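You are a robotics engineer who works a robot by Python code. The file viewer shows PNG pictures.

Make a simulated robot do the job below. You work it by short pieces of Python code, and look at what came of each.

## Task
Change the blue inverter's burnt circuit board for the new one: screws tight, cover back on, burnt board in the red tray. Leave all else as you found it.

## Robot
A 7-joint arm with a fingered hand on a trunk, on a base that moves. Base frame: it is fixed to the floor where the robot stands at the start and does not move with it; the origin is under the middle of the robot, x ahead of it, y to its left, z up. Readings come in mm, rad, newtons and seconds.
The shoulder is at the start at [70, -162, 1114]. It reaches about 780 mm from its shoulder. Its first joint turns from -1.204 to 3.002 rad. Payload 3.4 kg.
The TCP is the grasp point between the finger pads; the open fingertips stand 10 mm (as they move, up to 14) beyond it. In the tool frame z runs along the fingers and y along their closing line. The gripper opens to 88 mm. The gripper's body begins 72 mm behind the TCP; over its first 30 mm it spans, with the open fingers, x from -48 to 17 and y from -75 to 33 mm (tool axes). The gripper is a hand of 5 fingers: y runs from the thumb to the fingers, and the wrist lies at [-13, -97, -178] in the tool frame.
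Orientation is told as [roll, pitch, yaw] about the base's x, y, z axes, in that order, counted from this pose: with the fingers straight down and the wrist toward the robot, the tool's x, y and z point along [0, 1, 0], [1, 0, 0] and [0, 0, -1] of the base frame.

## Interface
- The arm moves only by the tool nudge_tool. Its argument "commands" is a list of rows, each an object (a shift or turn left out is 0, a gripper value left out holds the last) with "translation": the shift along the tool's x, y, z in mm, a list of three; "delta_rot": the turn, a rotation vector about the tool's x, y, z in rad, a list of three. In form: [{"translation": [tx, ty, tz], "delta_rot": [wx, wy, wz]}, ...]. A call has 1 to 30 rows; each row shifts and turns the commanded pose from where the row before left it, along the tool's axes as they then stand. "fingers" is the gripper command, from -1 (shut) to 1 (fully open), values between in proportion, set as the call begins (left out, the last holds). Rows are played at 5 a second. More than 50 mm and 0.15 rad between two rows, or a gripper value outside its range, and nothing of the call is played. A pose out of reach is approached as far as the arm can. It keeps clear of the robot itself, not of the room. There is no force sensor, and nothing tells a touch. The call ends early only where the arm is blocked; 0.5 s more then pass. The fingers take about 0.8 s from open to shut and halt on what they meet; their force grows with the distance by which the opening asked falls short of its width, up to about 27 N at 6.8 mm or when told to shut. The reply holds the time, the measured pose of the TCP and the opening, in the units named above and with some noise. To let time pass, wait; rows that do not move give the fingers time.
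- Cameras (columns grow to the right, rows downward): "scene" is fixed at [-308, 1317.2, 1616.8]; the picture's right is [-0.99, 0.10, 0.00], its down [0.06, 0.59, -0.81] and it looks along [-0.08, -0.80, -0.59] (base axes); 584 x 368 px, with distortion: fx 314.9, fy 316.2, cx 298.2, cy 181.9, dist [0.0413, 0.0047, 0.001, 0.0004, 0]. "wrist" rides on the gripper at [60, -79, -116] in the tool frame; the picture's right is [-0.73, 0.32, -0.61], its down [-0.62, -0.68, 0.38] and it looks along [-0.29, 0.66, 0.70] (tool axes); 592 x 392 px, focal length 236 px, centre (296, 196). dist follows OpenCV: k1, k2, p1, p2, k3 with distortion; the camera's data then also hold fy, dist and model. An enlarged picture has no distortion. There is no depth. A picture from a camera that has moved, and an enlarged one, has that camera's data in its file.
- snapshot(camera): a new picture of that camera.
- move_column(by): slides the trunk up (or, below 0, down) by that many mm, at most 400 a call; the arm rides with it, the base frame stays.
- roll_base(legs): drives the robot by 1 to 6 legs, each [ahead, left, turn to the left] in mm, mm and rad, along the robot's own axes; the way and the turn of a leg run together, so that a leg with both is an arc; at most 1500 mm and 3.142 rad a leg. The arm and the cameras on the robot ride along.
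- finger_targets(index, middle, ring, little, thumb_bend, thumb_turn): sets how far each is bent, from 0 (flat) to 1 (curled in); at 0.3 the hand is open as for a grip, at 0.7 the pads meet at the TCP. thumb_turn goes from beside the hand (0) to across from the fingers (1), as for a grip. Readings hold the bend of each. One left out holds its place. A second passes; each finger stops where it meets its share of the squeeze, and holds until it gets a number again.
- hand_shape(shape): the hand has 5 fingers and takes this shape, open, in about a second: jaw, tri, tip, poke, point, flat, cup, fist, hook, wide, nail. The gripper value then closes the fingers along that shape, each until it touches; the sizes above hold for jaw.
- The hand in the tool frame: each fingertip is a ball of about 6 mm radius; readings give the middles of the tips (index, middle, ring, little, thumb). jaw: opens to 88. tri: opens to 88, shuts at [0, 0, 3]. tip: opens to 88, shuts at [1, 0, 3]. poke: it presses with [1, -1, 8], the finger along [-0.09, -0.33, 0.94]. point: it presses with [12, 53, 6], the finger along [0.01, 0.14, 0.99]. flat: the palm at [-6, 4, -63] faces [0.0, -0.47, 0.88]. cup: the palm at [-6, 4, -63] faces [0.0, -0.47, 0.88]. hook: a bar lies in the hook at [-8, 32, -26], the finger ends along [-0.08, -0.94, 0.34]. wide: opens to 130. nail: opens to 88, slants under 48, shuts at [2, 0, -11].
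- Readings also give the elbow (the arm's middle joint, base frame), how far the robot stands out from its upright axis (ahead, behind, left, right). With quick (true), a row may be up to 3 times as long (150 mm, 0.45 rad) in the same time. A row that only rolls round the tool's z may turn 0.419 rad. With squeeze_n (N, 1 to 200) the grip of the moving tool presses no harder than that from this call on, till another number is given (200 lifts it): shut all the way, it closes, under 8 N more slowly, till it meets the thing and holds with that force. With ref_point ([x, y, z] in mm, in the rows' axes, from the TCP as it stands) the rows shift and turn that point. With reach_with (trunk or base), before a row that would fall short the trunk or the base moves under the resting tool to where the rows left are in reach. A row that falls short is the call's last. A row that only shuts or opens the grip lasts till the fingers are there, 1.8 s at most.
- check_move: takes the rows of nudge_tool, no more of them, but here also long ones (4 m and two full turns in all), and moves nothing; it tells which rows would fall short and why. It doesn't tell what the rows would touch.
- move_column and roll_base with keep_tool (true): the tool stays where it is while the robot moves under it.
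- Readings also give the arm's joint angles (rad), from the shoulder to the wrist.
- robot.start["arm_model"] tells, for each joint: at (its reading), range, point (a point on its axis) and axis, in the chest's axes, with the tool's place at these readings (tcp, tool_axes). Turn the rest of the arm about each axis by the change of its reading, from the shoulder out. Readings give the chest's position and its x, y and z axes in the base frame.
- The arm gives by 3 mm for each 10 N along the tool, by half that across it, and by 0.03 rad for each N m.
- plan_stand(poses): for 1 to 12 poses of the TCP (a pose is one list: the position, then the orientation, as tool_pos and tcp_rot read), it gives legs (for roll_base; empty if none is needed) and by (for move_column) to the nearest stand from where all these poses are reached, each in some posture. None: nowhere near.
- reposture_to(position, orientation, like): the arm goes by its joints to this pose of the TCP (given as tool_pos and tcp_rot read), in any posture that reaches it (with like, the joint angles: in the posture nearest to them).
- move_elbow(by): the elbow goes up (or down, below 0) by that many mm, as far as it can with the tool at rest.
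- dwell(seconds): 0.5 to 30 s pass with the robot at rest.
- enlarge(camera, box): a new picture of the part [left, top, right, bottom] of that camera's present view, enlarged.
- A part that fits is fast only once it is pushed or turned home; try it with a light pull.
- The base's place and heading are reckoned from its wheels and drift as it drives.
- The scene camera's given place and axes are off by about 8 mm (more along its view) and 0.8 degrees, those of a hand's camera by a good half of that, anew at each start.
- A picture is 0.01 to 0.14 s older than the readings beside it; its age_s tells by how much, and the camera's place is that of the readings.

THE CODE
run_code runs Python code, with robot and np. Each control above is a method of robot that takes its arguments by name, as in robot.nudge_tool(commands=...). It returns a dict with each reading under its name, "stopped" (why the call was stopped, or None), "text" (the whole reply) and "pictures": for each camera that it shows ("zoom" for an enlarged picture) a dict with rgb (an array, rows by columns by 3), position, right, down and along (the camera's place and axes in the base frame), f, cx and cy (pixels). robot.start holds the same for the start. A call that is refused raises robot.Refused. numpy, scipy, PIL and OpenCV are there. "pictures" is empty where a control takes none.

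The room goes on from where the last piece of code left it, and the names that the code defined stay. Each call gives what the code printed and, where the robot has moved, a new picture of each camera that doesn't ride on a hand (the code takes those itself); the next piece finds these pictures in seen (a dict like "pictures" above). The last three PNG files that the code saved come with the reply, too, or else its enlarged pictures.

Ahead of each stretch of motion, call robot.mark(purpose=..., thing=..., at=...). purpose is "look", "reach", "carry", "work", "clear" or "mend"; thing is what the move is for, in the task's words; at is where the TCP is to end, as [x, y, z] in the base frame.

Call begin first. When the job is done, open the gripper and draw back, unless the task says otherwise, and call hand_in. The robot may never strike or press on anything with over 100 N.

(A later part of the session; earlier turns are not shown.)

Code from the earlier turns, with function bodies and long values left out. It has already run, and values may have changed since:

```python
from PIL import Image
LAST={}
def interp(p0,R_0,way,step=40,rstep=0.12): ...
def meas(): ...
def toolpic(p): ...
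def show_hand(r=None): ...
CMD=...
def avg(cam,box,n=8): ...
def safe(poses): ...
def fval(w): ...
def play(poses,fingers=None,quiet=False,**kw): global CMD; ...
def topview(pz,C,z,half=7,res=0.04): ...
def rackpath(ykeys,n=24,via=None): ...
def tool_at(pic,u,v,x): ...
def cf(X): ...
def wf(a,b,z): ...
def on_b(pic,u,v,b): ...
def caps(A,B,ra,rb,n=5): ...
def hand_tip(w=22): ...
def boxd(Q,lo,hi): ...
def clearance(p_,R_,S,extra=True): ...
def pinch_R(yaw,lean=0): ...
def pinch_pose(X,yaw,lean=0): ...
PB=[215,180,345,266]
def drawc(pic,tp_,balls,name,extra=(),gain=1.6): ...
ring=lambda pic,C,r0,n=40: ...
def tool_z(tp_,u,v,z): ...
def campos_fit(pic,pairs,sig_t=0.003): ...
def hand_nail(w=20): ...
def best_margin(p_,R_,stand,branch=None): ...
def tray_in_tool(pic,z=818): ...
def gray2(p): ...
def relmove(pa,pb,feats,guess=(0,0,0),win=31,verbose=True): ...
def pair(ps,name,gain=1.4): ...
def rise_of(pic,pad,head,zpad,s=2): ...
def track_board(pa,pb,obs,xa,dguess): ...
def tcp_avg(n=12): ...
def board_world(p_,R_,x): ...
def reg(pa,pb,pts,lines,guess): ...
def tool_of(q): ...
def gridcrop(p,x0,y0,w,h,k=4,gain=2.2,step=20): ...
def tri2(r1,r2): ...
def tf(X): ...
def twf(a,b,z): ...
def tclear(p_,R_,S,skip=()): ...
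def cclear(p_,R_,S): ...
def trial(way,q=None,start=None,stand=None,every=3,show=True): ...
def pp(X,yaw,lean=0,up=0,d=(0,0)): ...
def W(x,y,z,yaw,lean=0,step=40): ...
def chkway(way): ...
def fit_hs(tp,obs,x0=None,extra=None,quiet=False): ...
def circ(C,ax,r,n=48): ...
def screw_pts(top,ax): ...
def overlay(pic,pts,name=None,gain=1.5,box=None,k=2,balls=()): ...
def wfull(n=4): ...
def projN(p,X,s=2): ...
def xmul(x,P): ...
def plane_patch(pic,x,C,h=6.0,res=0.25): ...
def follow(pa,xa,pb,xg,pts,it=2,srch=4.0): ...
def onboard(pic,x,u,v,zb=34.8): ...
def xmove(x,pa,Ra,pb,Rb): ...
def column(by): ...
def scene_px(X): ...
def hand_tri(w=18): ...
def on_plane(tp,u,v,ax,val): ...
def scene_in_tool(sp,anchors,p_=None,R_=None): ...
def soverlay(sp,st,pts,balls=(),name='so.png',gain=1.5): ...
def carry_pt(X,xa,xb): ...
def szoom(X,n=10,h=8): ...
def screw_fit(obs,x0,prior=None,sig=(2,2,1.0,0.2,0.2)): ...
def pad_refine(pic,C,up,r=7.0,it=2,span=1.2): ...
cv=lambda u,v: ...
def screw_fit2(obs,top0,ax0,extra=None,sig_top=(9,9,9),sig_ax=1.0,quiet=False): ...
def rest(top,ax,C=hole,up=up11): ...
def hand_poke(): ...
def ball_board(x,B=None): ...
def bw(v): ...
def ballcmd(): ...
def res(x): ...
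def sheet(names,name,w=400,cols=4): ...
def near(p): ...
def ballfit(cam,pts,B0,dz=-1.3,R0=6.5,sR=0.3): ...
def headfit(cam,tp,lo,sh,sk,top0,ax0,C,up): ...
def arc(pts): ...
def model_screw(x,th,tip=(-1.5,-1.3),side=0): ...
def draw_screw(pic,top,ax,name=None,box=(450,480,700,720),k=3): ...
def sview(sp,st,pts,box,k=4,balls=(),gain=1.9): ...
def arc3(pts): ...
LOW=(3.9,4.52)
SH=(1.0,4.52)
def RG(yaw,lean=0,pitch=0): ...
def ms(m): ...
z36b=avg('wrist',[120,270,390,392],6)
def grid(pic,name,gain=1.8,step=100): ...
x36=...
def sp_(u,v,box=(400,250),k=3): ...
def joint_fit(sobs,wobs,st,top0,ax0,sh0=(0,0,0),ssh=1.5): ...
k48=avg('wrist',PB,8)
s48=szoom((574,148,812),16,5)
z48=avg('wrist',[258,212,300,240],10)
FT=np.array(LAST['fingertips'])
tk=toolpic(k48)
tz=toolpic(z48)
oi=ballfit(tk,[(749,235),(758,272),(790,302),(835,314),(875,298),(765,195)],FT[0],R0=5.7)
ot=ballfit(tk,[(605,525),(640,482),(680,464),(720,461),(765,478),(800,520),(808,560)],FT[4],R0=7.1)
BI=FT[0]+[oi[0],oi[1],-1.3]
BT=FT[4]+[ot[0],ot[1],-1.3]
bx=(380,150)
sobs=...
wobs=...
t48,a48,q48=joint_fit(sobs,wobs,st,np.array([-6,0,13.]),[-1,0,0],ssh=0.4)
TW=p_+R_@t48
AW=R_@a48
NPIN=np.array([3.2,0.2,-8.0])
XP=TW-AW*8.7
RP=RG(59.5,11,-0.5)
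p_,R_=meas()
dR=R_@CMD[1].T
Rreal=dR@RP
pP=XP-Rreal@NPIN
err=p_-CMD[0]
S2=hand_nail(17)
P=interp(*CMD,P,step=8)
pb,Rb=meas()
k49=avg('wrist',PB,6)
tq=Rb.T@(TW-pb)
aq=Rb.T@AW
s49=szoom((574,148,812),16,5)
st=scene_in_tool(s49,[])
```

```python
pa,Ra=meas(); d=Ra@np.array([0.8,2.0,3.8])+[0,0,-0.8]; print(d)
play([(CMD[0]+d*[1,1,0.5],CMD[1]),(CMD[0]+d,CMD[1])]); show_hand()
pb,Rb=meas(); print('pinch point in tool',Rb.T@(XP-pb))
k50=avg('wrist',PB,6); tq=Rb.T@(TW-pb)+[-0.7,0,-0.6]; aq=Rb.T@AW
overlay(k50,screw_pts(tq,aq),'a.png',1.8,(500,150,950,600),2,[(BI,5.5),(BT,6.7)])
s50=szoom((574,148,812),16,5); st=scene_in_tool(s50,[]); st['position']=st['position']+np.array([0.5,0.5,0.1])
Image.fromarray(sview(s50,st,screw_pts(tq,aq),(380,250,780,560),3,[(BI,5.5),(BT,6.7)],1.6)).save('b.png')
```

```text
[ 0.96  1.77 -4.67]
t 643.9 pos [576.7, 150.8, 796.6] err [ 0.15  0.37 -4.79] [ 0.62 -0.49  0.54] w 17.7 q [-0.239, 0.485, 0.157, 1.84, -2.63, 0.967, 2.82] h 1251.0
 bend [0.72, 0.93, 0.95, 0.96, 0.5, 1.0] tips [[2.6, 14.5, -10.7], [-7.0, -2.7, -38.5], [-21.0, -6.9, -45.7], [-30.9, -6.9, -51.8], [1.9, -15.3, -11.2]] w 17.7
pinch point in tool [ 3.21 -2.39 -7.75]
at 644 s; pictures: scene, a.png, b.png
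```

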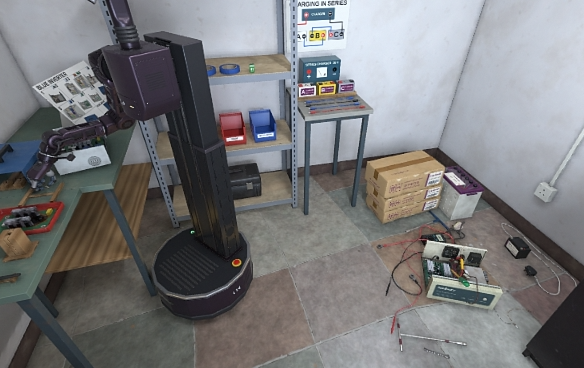

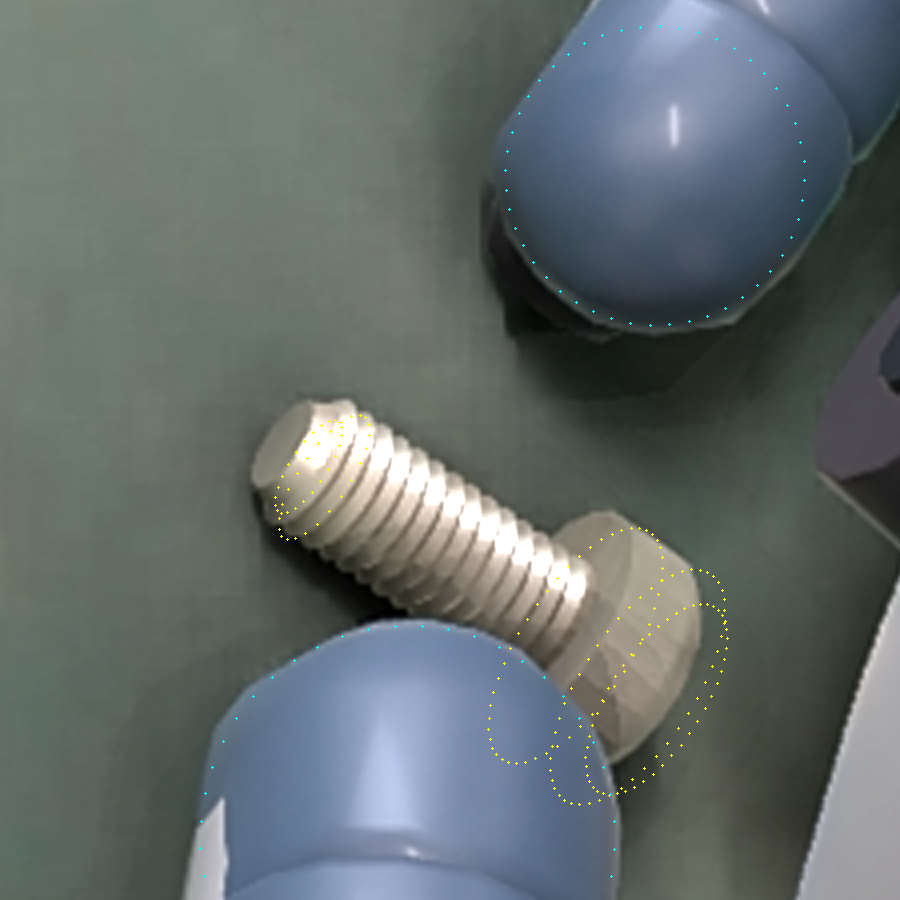

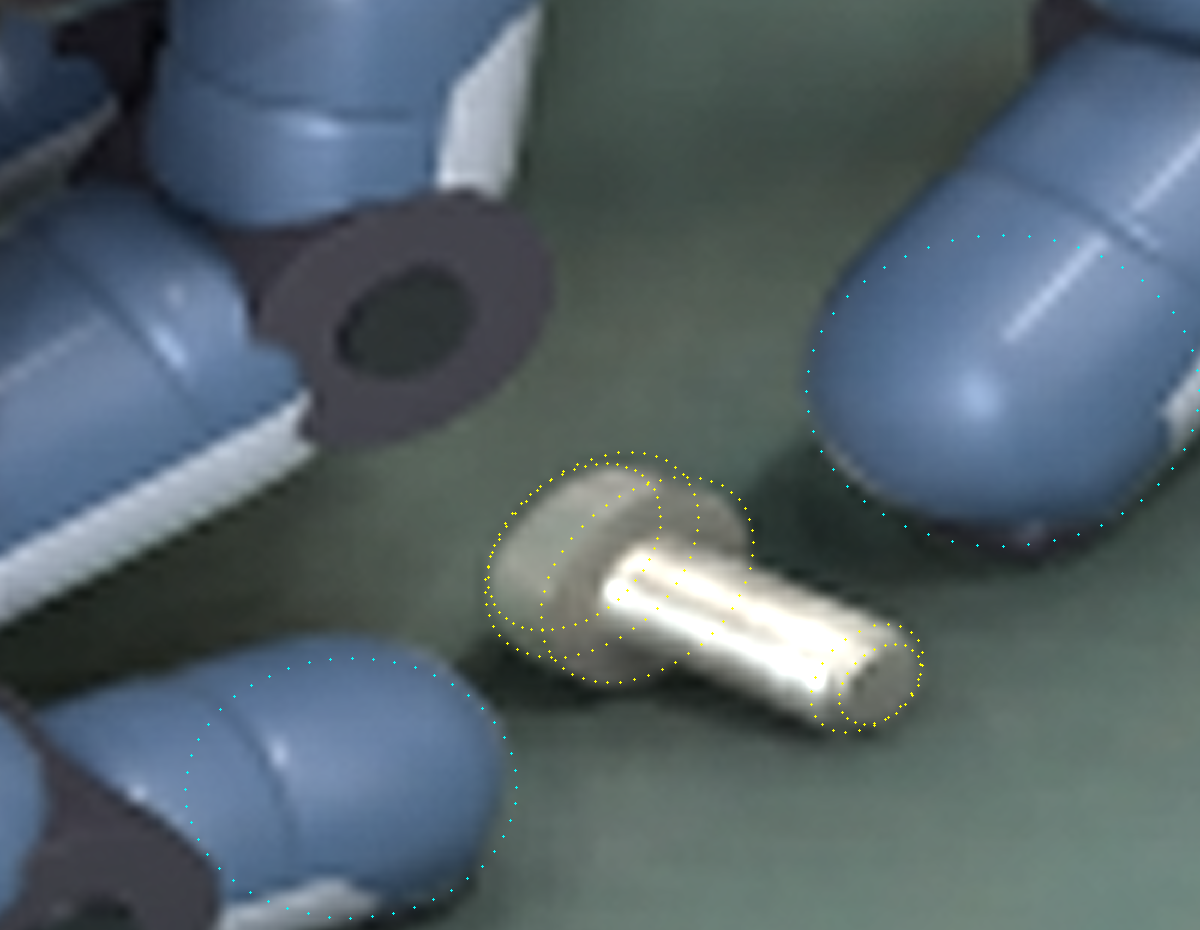

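```python
pa,Ra=meas(); d=Ra@np.array([0,-0.6,0])+[0,0,-1.5]
play([(CMD[0]+d,CMD[1])]); show_hand()
k51=avg('wrist',PB,3)
play([tuple(CMD)],fingers=-1,squeeze_n=5); show_hand()
k52=avg('wrist',PB,2)
robot.mark(purpose='carry',thing='screw',at=[470.0,-131.0,828.0])
play([(CMD[0]+[0,0,z_],CMD[1]) for z_ in (8,16,24)]); show_hand()
k53=avg('wrist',PB,6)
Image.fromarray(np.hstack([overlay(k,[],None,1.8,(500,150,950,600),1) for k in (k51,k52,k53)])).save('a.png')
s53=szoom((574,148,822),20,5); st=scene_in_tool(s53,[])
Image.fromarray(sview(s53,st,[],(380,200,780,510),3,[],1.6)).save('b.png')
```

```text
t 644.5 pos [576.8, 149.6, 797.1] err [ 0.55 -0.31 -2.78] [ 0.83 -0.48  0.65] w 18.0 q [-0.236, 0.447, 0.19, 1.836, -2.63, 0.981, 2.772] h 1251.3
 bend [0.72, 0.93, 0.95, 0.96, 0.5, 1.0] tips [[2.6, 14.5, -10.7], [-7.0, -2.7, -38.5], [-21.0, -6.9, -45.7], [-30.9, -6.9, -51.8], [1.9, -15.3, -11.2]] w 18.0
t 645.2 pos [576.9, 149.8, 797.2] err [ 0.65 -0.11 -2.68] [ 0.83 -0.48  0.65] w 9.5 q [-0.234, 0.447, 0.19, 1.836, -2.63, 0.983, 2.772] h 1251.2
 bend [0.74, 0.93, 0.95, 0.96, 0.5, 1.0] tips [[3.1, 8.4, -10.6], [-7.0, -2.7, -38.5], [-21.0, -6.9, -45.7], [-30.9, -6.9, -51.8], [1.3, -10.9, -12.4]] w 9.5
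t 646.3 pos [576.2, 149.0, 819.3] err [-0.05 -0.91 -4.58] [ 0.54 -0.52  0.48] w 0.0 q [-0.225, 0.419, 0.25, 1.916, -2.627, 1.087, 2.747] h 1251.0
 bend [0.76, 0.93, 0.95, 0.96, 0.54, 1.0] tips [[3.3, 2.6, -10.0], [-6.2, -3.4, -39.6], [-21.0, -6.9, -45.7], [-30.6, -6.5, -52.4], [1.7, -6.1, -10.8]] w 0.0
at 646 s; pictures: scene, a.png, b.png
```

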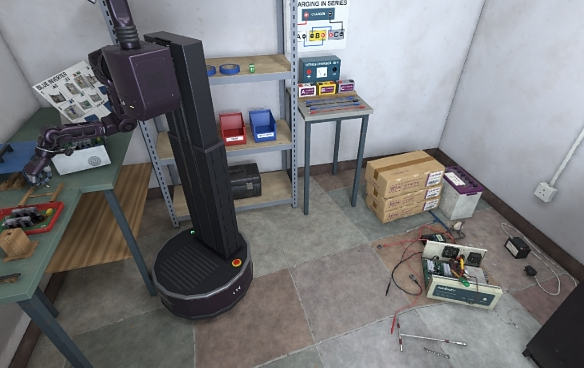

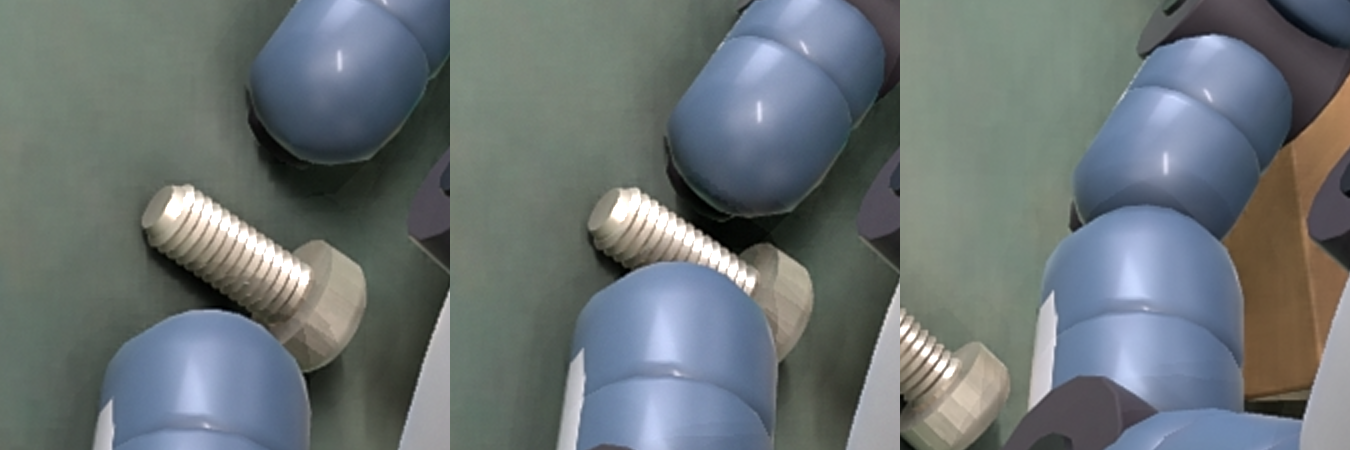

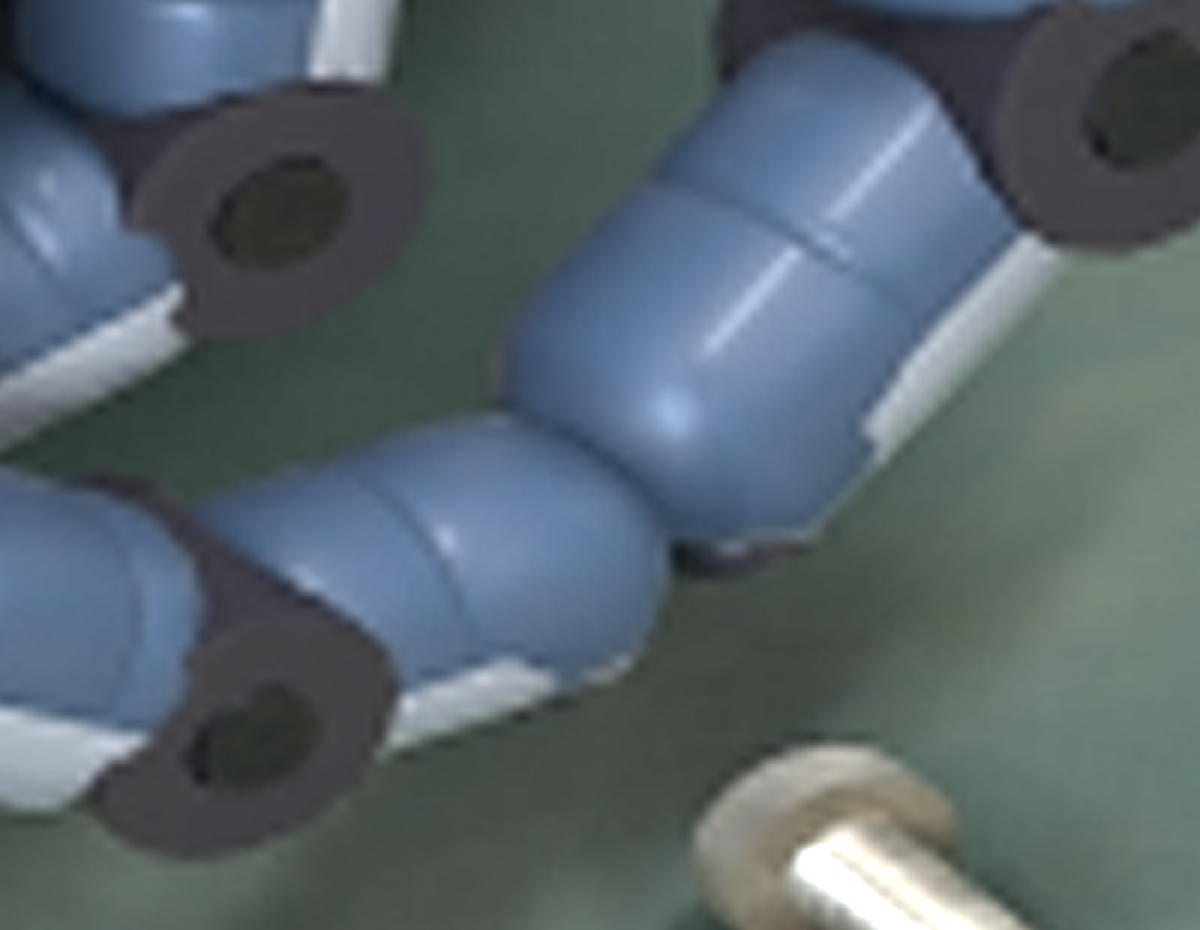

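```python
s54=szoom((574,148,812),20,5); pb,Rb=meas(); st=scene_in_tool(s54,[]); st['position']=st['position']+np.array([0.5,0.5,0.5])
tq=Rb.T@(TW-pb); aq=Rb.T@AW
Image.fromarray(sview(s54,st,screw_pts(tq,aq),(380,250,780,560),3,[],1.6)).save('b.png')
overlay(k53,screw_pts(tq,aq),'a.png',1.8,(300,300,750,750),2)
```

```text
at 646 s; pictures: b.png, a.png
```

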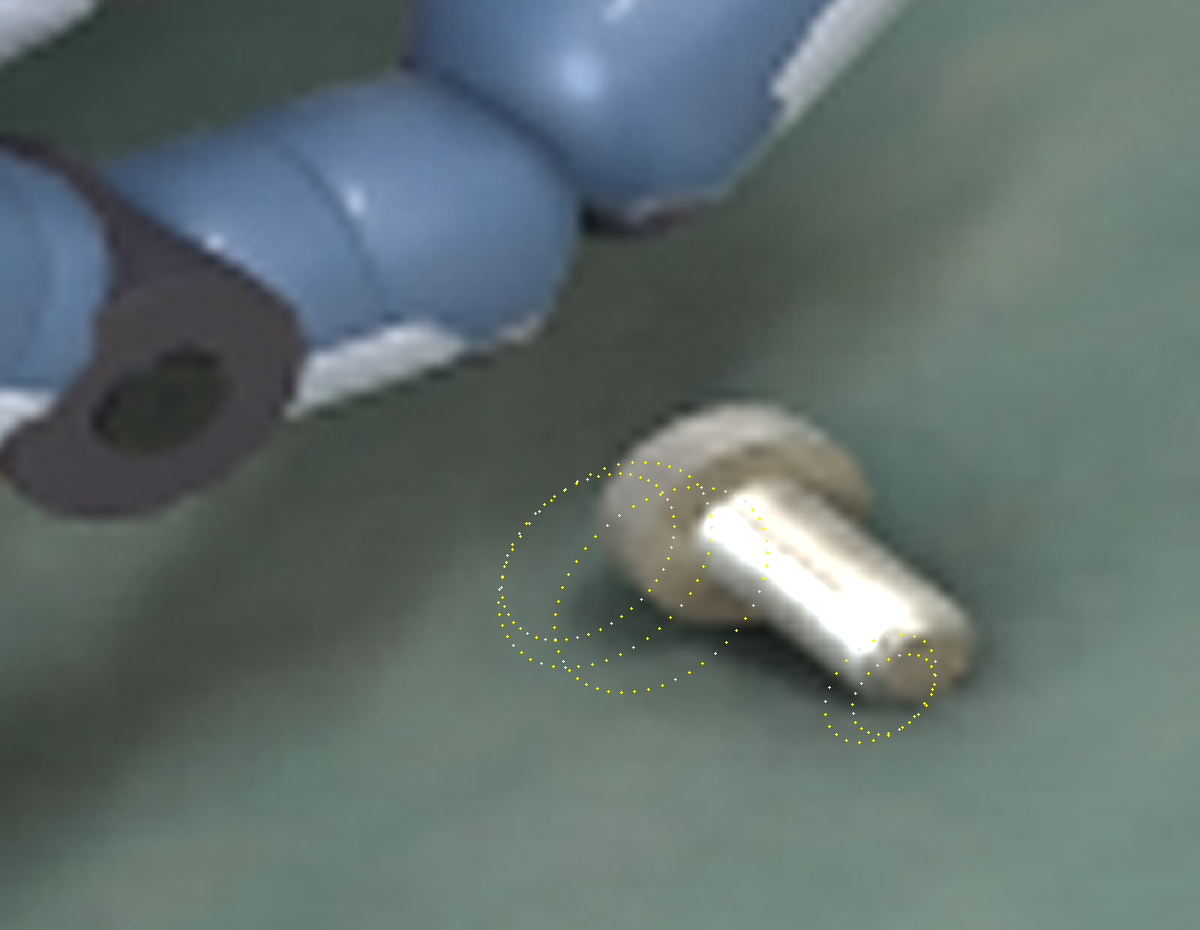

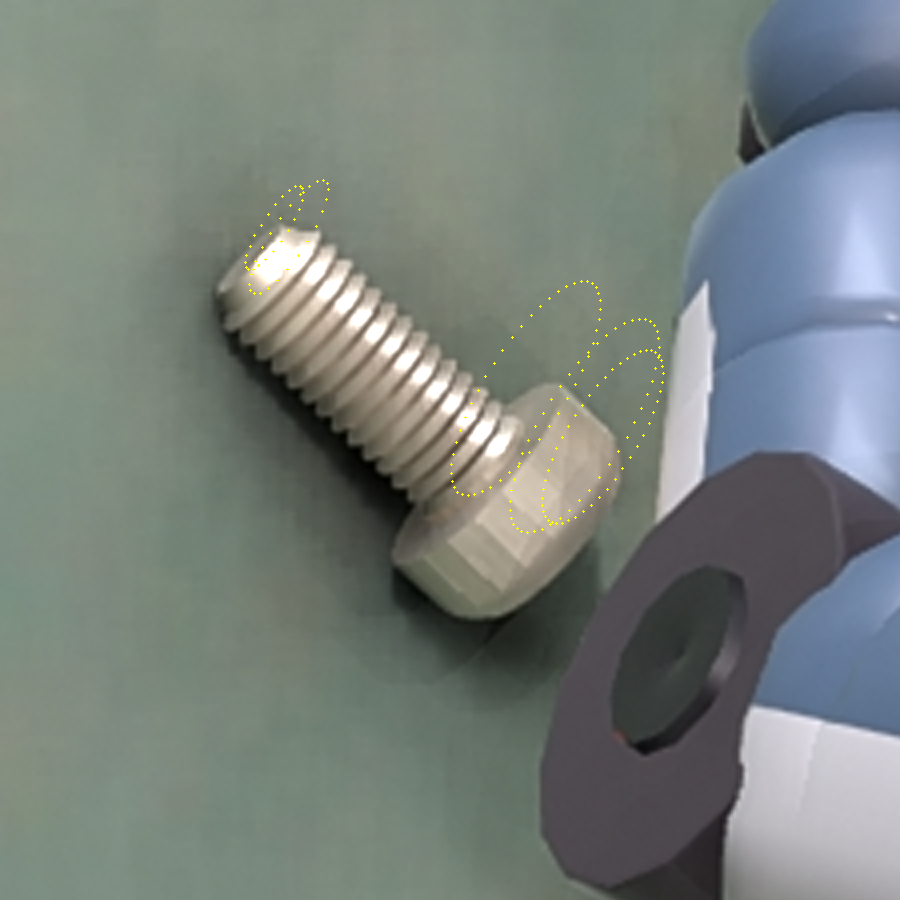

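```python
tk=toolpic(k53); bx=(300,300)
def wp_(u,v): return sp_(u,v,bx,2)
wobs=[(tk,(15.78,0),wp_(248,260),0.1)]+[(tk,LOW,wp_(*p),0.08) for p in [(392,555),(400,528),(550,384),(520,398),(490,508),(540,450)]]+[(tk,'shank',wp_(*p),0.06) for p in [(320,232),(410,322),(500,403),(226,328),(320,415),(410,500)]]+[(tk,SH,wp_(*p),0.1) for p in [(470,618),(619,450)]]
sb=(380,250); sobs=[((15.78,0),sp_(925,665,sb),0.3),((3.9,0),sp_(760,525,sb),0.4)]
t54,a54,q54=joint_fit(sobs,wobs,st,tq,aq,ssh=0.5)
TW=pb+Rb@t54; AW=Rb@a54; print(TW,AW,'rim z',(pb+circ(t54-a54*3.9,a54,4.52)@Rb.T)[:,2].min(),'tip az',np.degrees(np.arctan2(-AW[1],-AW[0])))
overlay(k53,screw_pts(t54,a54),'a.png',1.8,(300,300,750,750),2)
```

```text
top [-0.29 -5.52 13.59] ax [-0.99 -0.12 -0.01] tip [15.37 -3.6  13.68] shift [0.62 0.25] res [ 0.7 -1.  -0.5  0.8  2.8  1.3  0.4  0.7  0.  -0.1  0.5  1.1 -0.2 -2.1  0.  -0.6 -1.3 -1.1  1.3  1.1  1.2  0.5  0.  -0.6 -0.1]
[575.98 142.81 806.  ] [ 0.78 -0.59  0.2 ] rim z 800.810104561515 tip az 142.76618950671522
at 646 s; pictures: a.png
```

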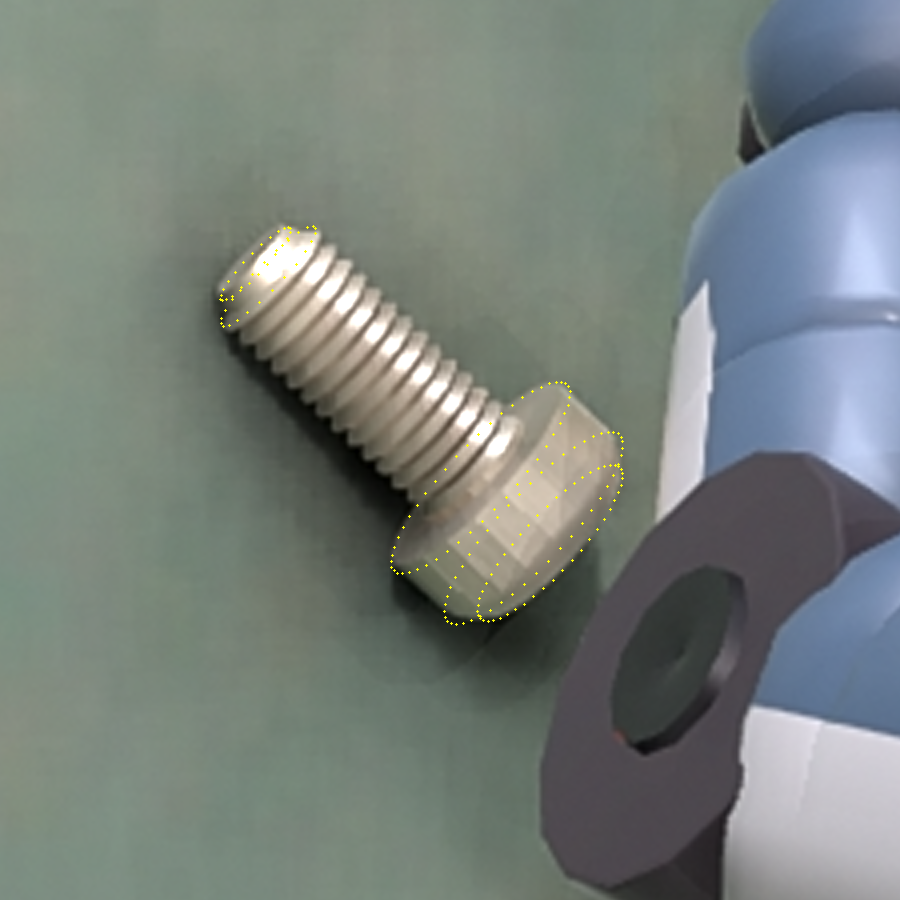

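```python
robot.mark(purpose='mend',thing='screw',at=[573.0,145.0,797.0])
NPIN=np.array([3.2,-0.6,-7.6]); XP=TW-AW*8.7; RP=RG(52.3,11,-0.5)
p_,R_=meas(); dR=R_@CMD[1].T; Rreal=dR@RP; pP=XP-Rreal@NPIN; err=p_-CMD[0]; print(pP,err)
P=[(CMD[0]*0.4+(pP-err+[0,0,22])*0.6,RG(55,11,-0.5)),(pP-err+[0,0,20],RP),(pP-err+[0,0,14],RP)]; safe(P); play(P,fingers=fval(16),squeeze_n=7); show_hand()
pb,Rb=meas(); tq=Rb.T@(TW-pb); aq=Rb.T@AW; print('pinch point in tool',Rb.T@(XP-pb))
k55=avg('wrist',PB,6); overlay(k55,screw_pts(tq,aq),'a.png',1.8,(400,250,850,700),2)
s55=szoom((574,148,812),20,5); st=scene_in_tool(s55,[]); st['position']=st['position']+np.array([0.5,0.5,0.5])
FT=np.array(LAST['fingertips']); BI=FT[0]+[1.1,-0.15,-1.3]; BT=FT[4]+[0.8,0.2,-1.3]
Image.fromarray(sview(s55,st,screw_pts(tq,aq),(380,180,780,540),3,[(BI,5.5),(BT,6.7)],1.6)).save('b.png')
```

```text
[573.24 145.68 797.45] [-0.05 -0.91 -4.58]
t 647.4 pos [573.1, 146.1, 812.3] err [-0.18 -0.49 -3.73] [ 0.4  -0.38  0.57] w 14.0 q [-0.199, 0.26, 0.335, 1.929, -2.765, 1.14, 2.735] h 1250.6
 bend [0.72, 0.93, 0.95, 0.96, 0.5, 1.0] tips [[2.2, 13.1, -10.1], [-7.1, -2.1, -38.9], [-21.0, -6.9, -45.7], [-31.3, -6.9, -52.1], [1.5, -14.0, -10.5]] w 14.0
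pinch point in tool [ 5.7  -0.88  7.05]
at 647 s; pictures: scene, a.png, b.png
```

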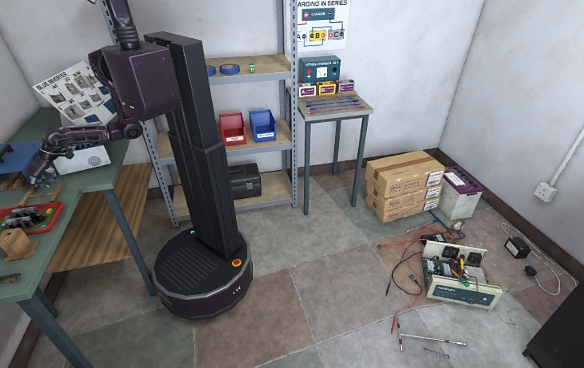

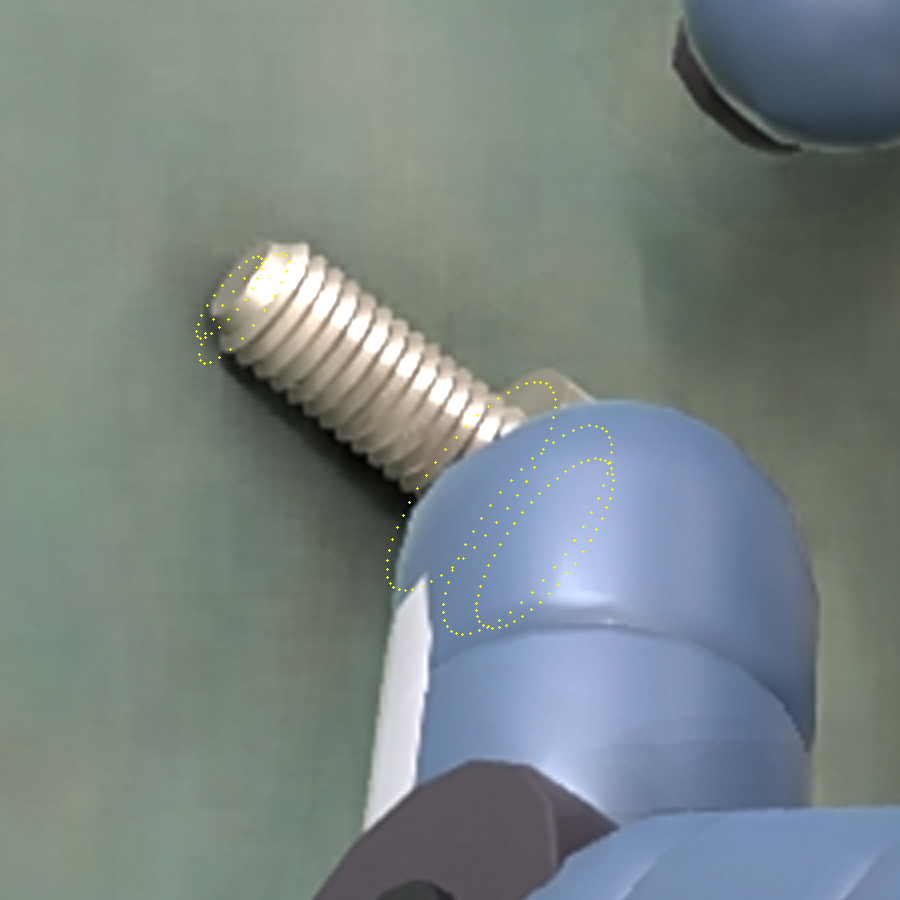

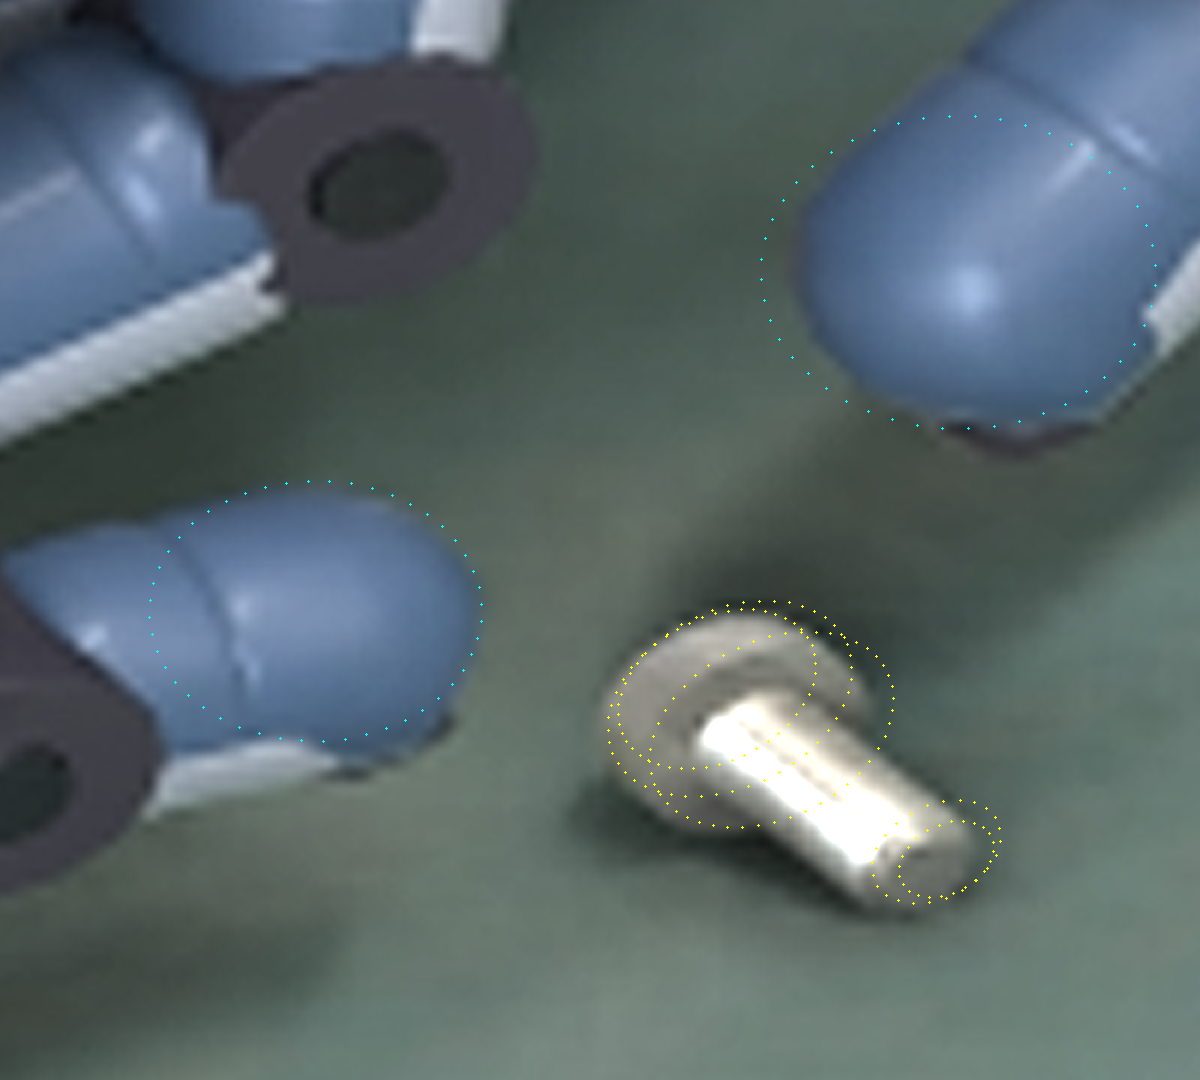

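```python
column(-14.6); show_hand()
k56=avg('wrist',PB,3)
play([tuple(CMD)]*4,fingers=-1,squeeze_n=5); show_hand()
k57=avg('wrist',PB,3)
Image.fromarray(np.hstack([overlay(k,[],None,1.8,(500,150,950,600),1) for k in (k56,k57)])).resize((1500,750),Image.BICUBIC).save('a.png')
s57=szoom((574,148,812),16,5); st=scene_in_tool(s57,[])
Image.fromarray(sview(s57,st,[],(420,250,820,560),3,[],1.6)).save('b.png')
```

```text
col t 648.3 [573.4 145.  798.6] err [ 0.12 -1.59 -2.83] [-0.199, 0.258, 0.335, 1.92, -2.765, 1.131, 2.73] 1236.5 None
 bend [0.72, 0.93, 0.95, 0.96, 0.5, 1.0] tips [[2.2, 13.1, -10.1], [-7.1, -2.1, -38.9], [-21.0, -6.9, -45.7], [-31.3, -6.9, -52.1], [1.5, -14.0, -10.5]] w 14.0
t 650.2 pos [573.5, 145.2, 798.6] err [ 0.22 -1.39 -2.83] [ 0.45 -0.42  0.69] w 0.1 q [-0.199, 0.258, 0.335, 1.92, -2.765, 1.131, 2.73] h 1236.5
 bend [0.76, 0.98, 0.99, 1.0, 0.51, 1.0] tips [[4.0, 3.2, -10.0], [-7.1, -2.8, -46.6], [-20.8, -5.7, -51.8], [-30.0, -6.7, -57.5], [1.7, -8.0, -12.7]] w 0.1
at 650 s; pictures: scene, a.png, b.png
```

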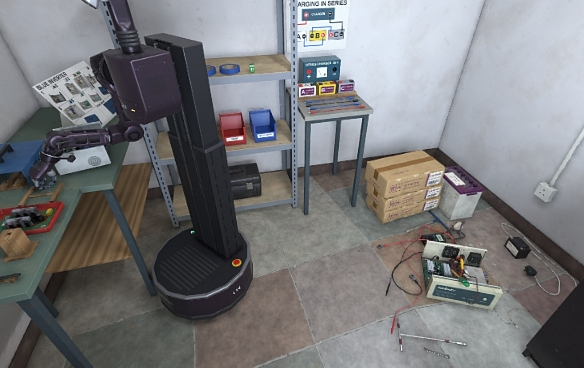

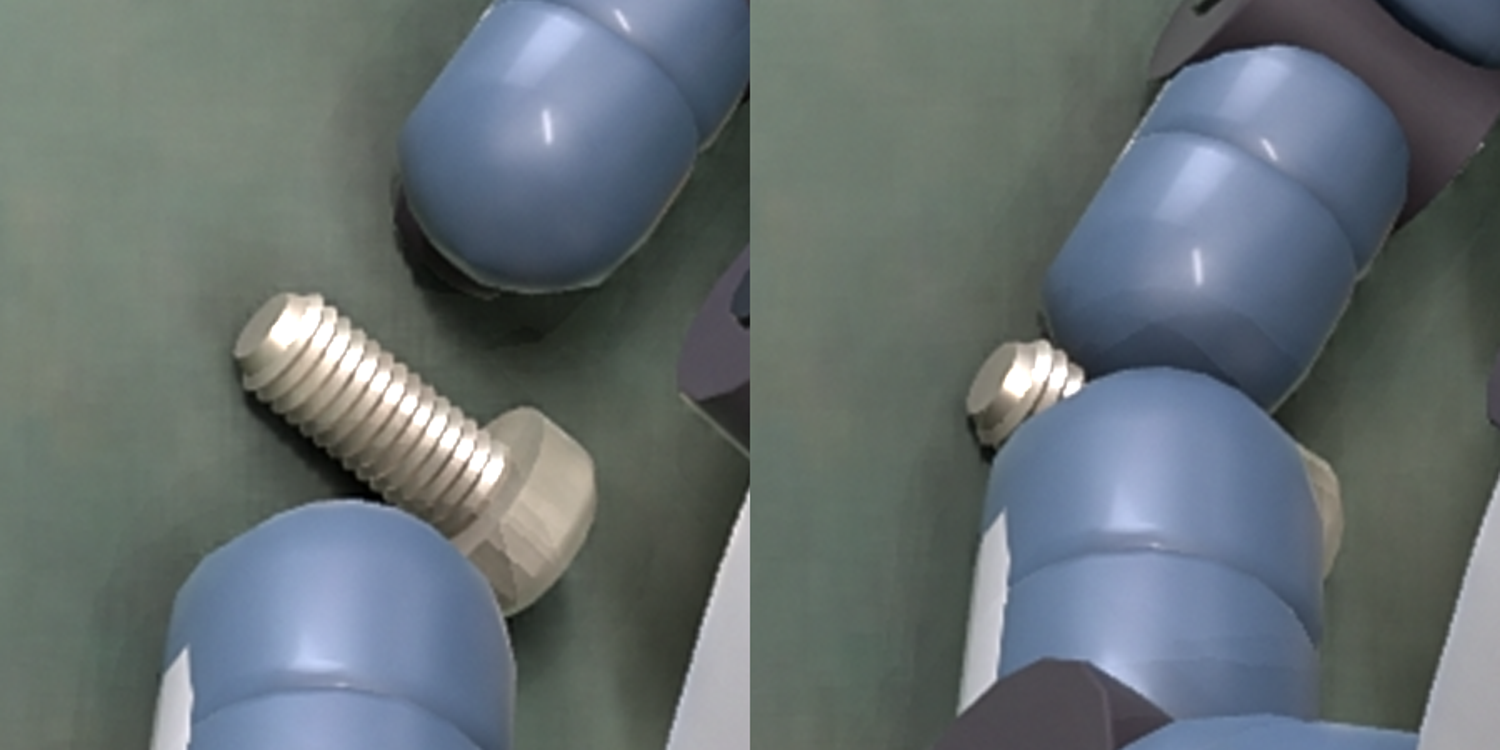

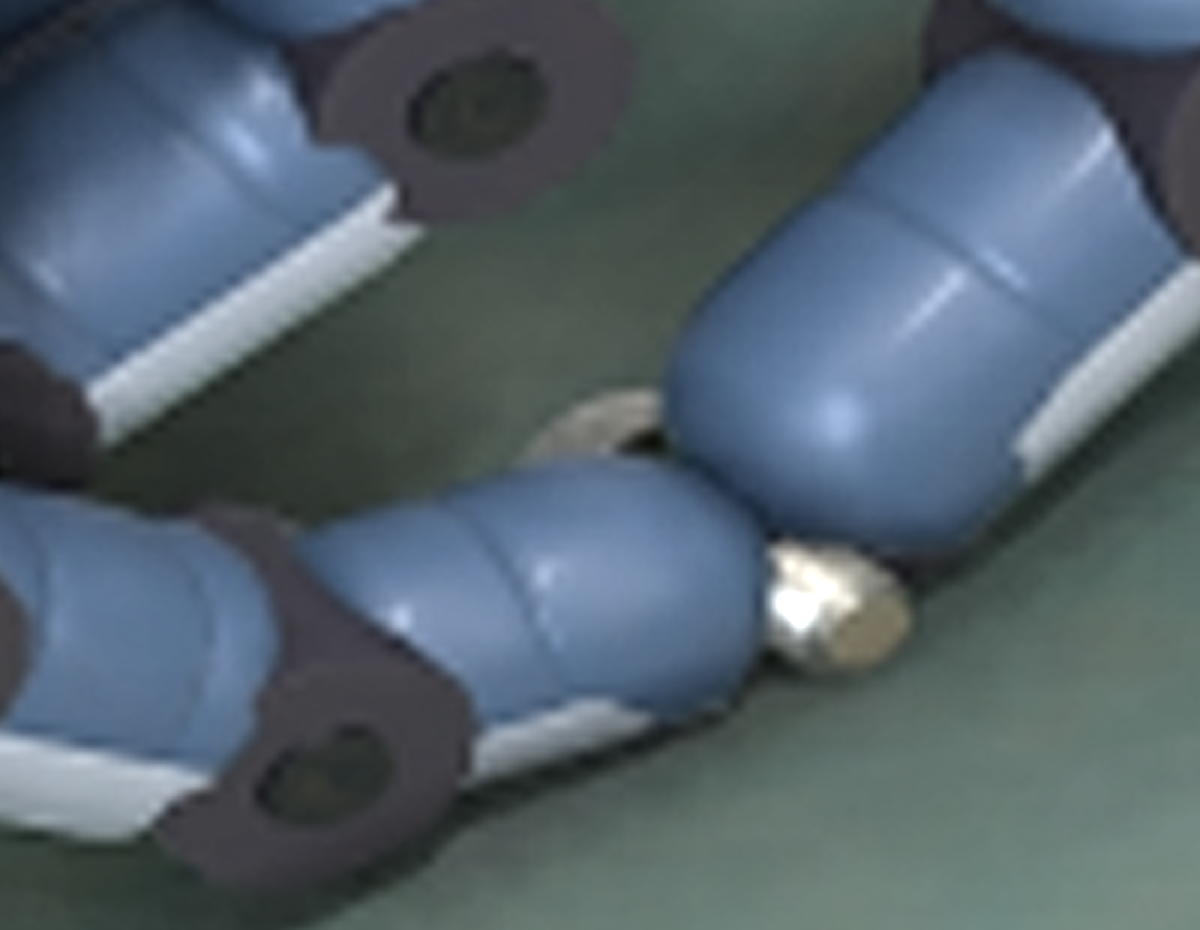

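```python
robot.mark(purpose='carry',thing='screw',at=[470.0,-131.0,828.0])
play([(CMD[0]+[0,0,z_],CMD[1]) for z_ in (4,9)]); show_hand()
k58=avg('wrist',PB,6)
overlay(k58,[],'a.png',1.8,(450,150,950,650),2)
s58=szoom((574,148,812),16,5); st=scene_in_tool(s58,[])
Image.fromarray(sview(s58,st,[],(420,200,820,510),3,[],1.6)).save('b.png')
```

```text
t 651.0 pos [572.4, 144.6, 806.1] err [-0.88 -1.99 -4.33] [ 0.45 -0.42  0.69] w 0.1 q [-0.195, 0.264, 0.342, 1.95, -2.763, 1.166, 2.738] h 1236.5
 bend [0.76, 0.99, 1.0, 1.0, 0.51, 1.0] tips [[4.0, 3.2, -10.0], [-6.7, -1.9, -48.0], [-20.8, -5.3, -54.0], [-31.0, -4.9, -58.4], [1.7, -8.0, -12.7]] w 0.1
at 651 s; pictures: scene, a.png, b.png
```

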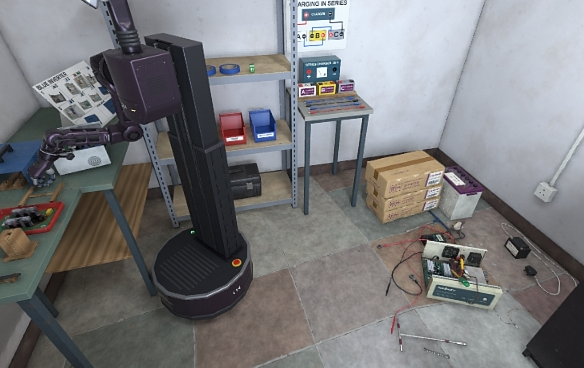

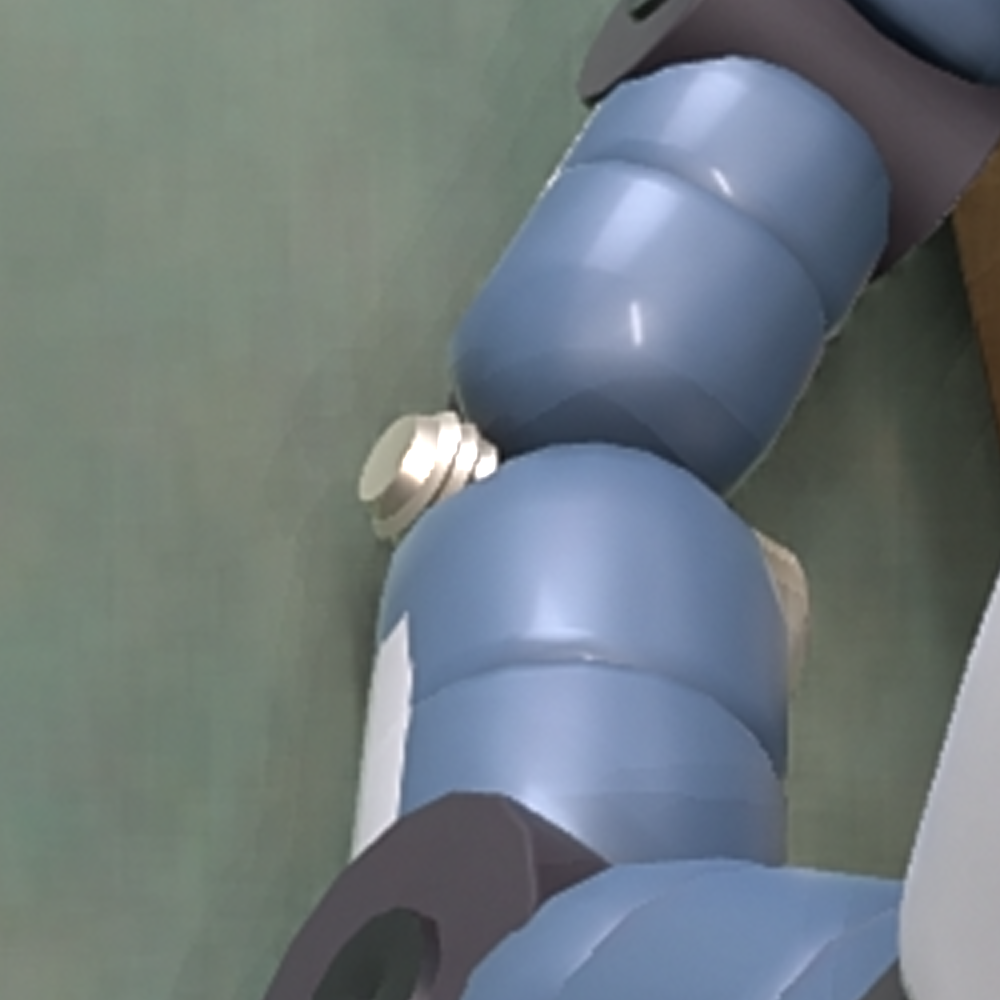

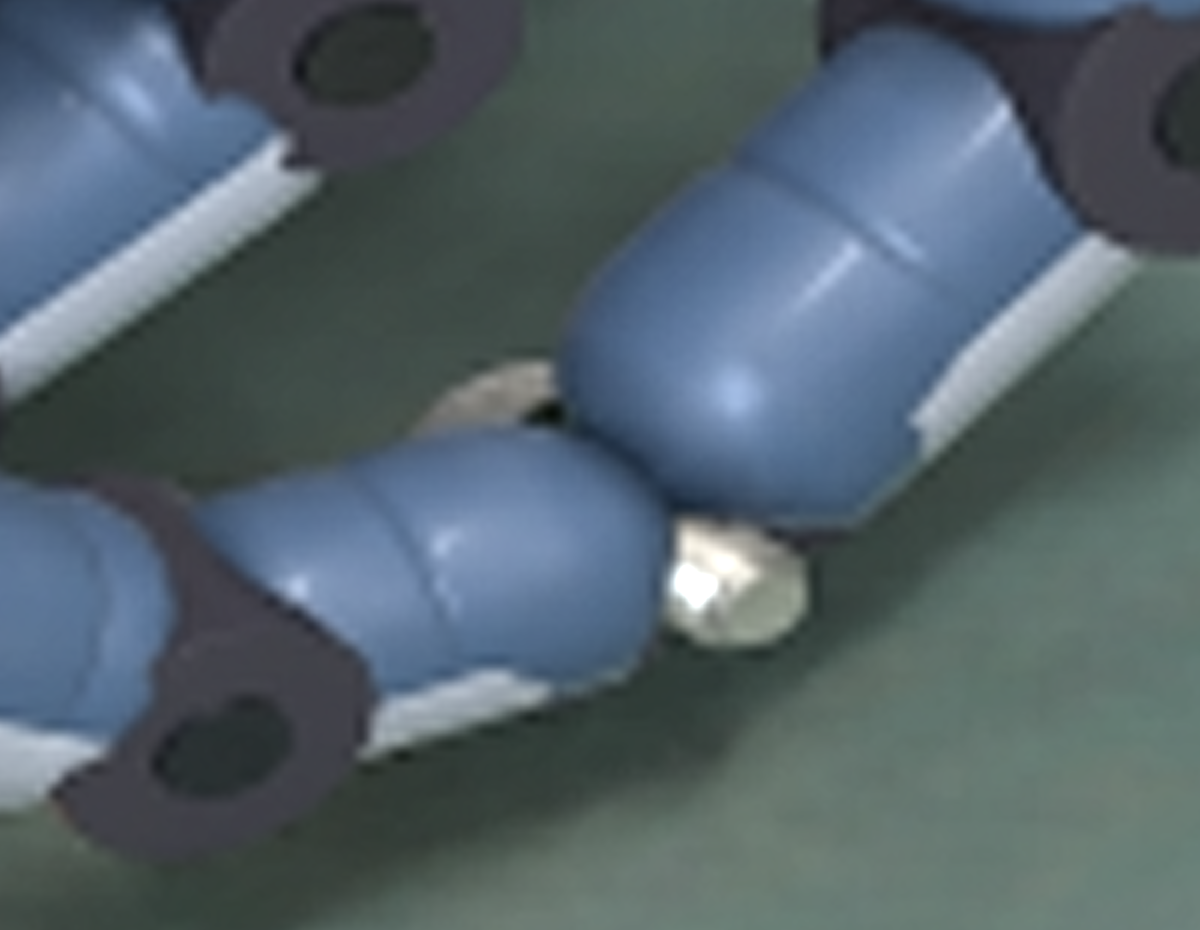

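```python
FT=np.array(LAST['fingertips']); tk=toolpic(k58); bx=(450,150)
oi=ballfit(tk,[wp_(*p) for p in [(455,360),(463,410),(490,445),(730,495),(775,450),(470,315)]],FT[0],R0=5.6,sR=0.1)
ot=ballfit(tk,[wp_(*p) for p in [(395,555),(440,500),(510,458),(590,443),(660,457),(740,512),(780,600)]],FT[4],R0=6.8,sR=0.1)
BI=FT[0]+[oi[0],oi[1],-1.3]; BT=FT[4]+[ot[0],ot[1],-1.3]; print(BI,BT)
sb=(420,200); st=scene_in_tool(s58,[(BI,sp_(507,560,sb)),(BT,sp_(752,372,sb))])
sobs=[((15.78,0),sp_(762,605,sb),0.25),(LOW,sp_(545,372,sb),0.4),(SH,sp_(450,392,sb),0.4)]+[('shank',sp_(*p,sb),0.15) for p in [(770,538),(690,632)]]
wobs=[(tk,(15.78,0),wp_(389,458),0.08)]+[(tk,(15.78,1.85),wp_(*p),0.08) for p in [(360,488),(415,417),(398,475)]]+[(tk,'shank',wp_(*p),0.08) for p in [(455,411),(497,447),(380,535)]]+[(tk,SH,wp_(*p),0.1) for p in [(795,555),(808,590)]]+[(tk,LOW,wp_(760,533),0.15)]
t58,a58,q58=joint_fit(sobs,wobs,st,np.array([-5,-2,-7.]),[-1,0,0],ssh=0.4)
overlay(k58,screw_pts(t58,a58),'a.png',1.8,(450,150,950,650),2,[(BI,5.5),(BT,6.7)])
Image.fromarray(sview(s58,q58,screw_pts(t58,a58),(420,200,820,510),3,[(BI,5.5),(BT,6.7)],1.6)).save('b.png')
def b2c(P): return np.array([-(P[0]+68.5),40.75-P[1],34.8-P[2]])
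for top_,base_ in (((549,358),(525,367)),((493,414),(467,423))):
    b_=onboard(z36b,x36,*base_); hs=np.arange(0,25,0.5); e=[np.linalg.norm(onboard(z36b,x36,*top_,34.8-h)[:2]-b_[:2]) for h in hs]; h=hs[np.argmin(e)]; print(b2c(onboard(z36b,x36,*top_,34.8-h)))
```

```text
off [1.01 1.16 5.95] res [ 3.8  3.3 -4.1 -0.5  1.7 -2.4  3.5]
off [ 1.88 -0.69  6.84] res [ 1.5 -0.6 -1.7 -0.3  0.6  2.1 -1.5  0.4]
[  5.01   4.36 -11.3 ] [  3.58  -8.69 -14.  ]
anchor shifts [[0.92, -0.4, 0.93], [0.89, -1.97, 0.3]]
top [-5.65 -1.58 -9.34] ax [-0.99  0.07 -0.12] tip [ 9.98 -2.72 -7.44] shift [ 0.16 -0.2 ] res [-0.1  0.1  2.  -1.1 -0.9 -0.4  0.6  0.9  0.9 -1.6  0.2  1.2 -2.7 -1.4  0.3 -1.4  3.7  0.4 -0.5 -0.1  0.  -0.3]
[-120.91   32.13    9.  ]
[-121.18   44.51   10.  ]
at 651 s; pictures: a.png, b.png
```

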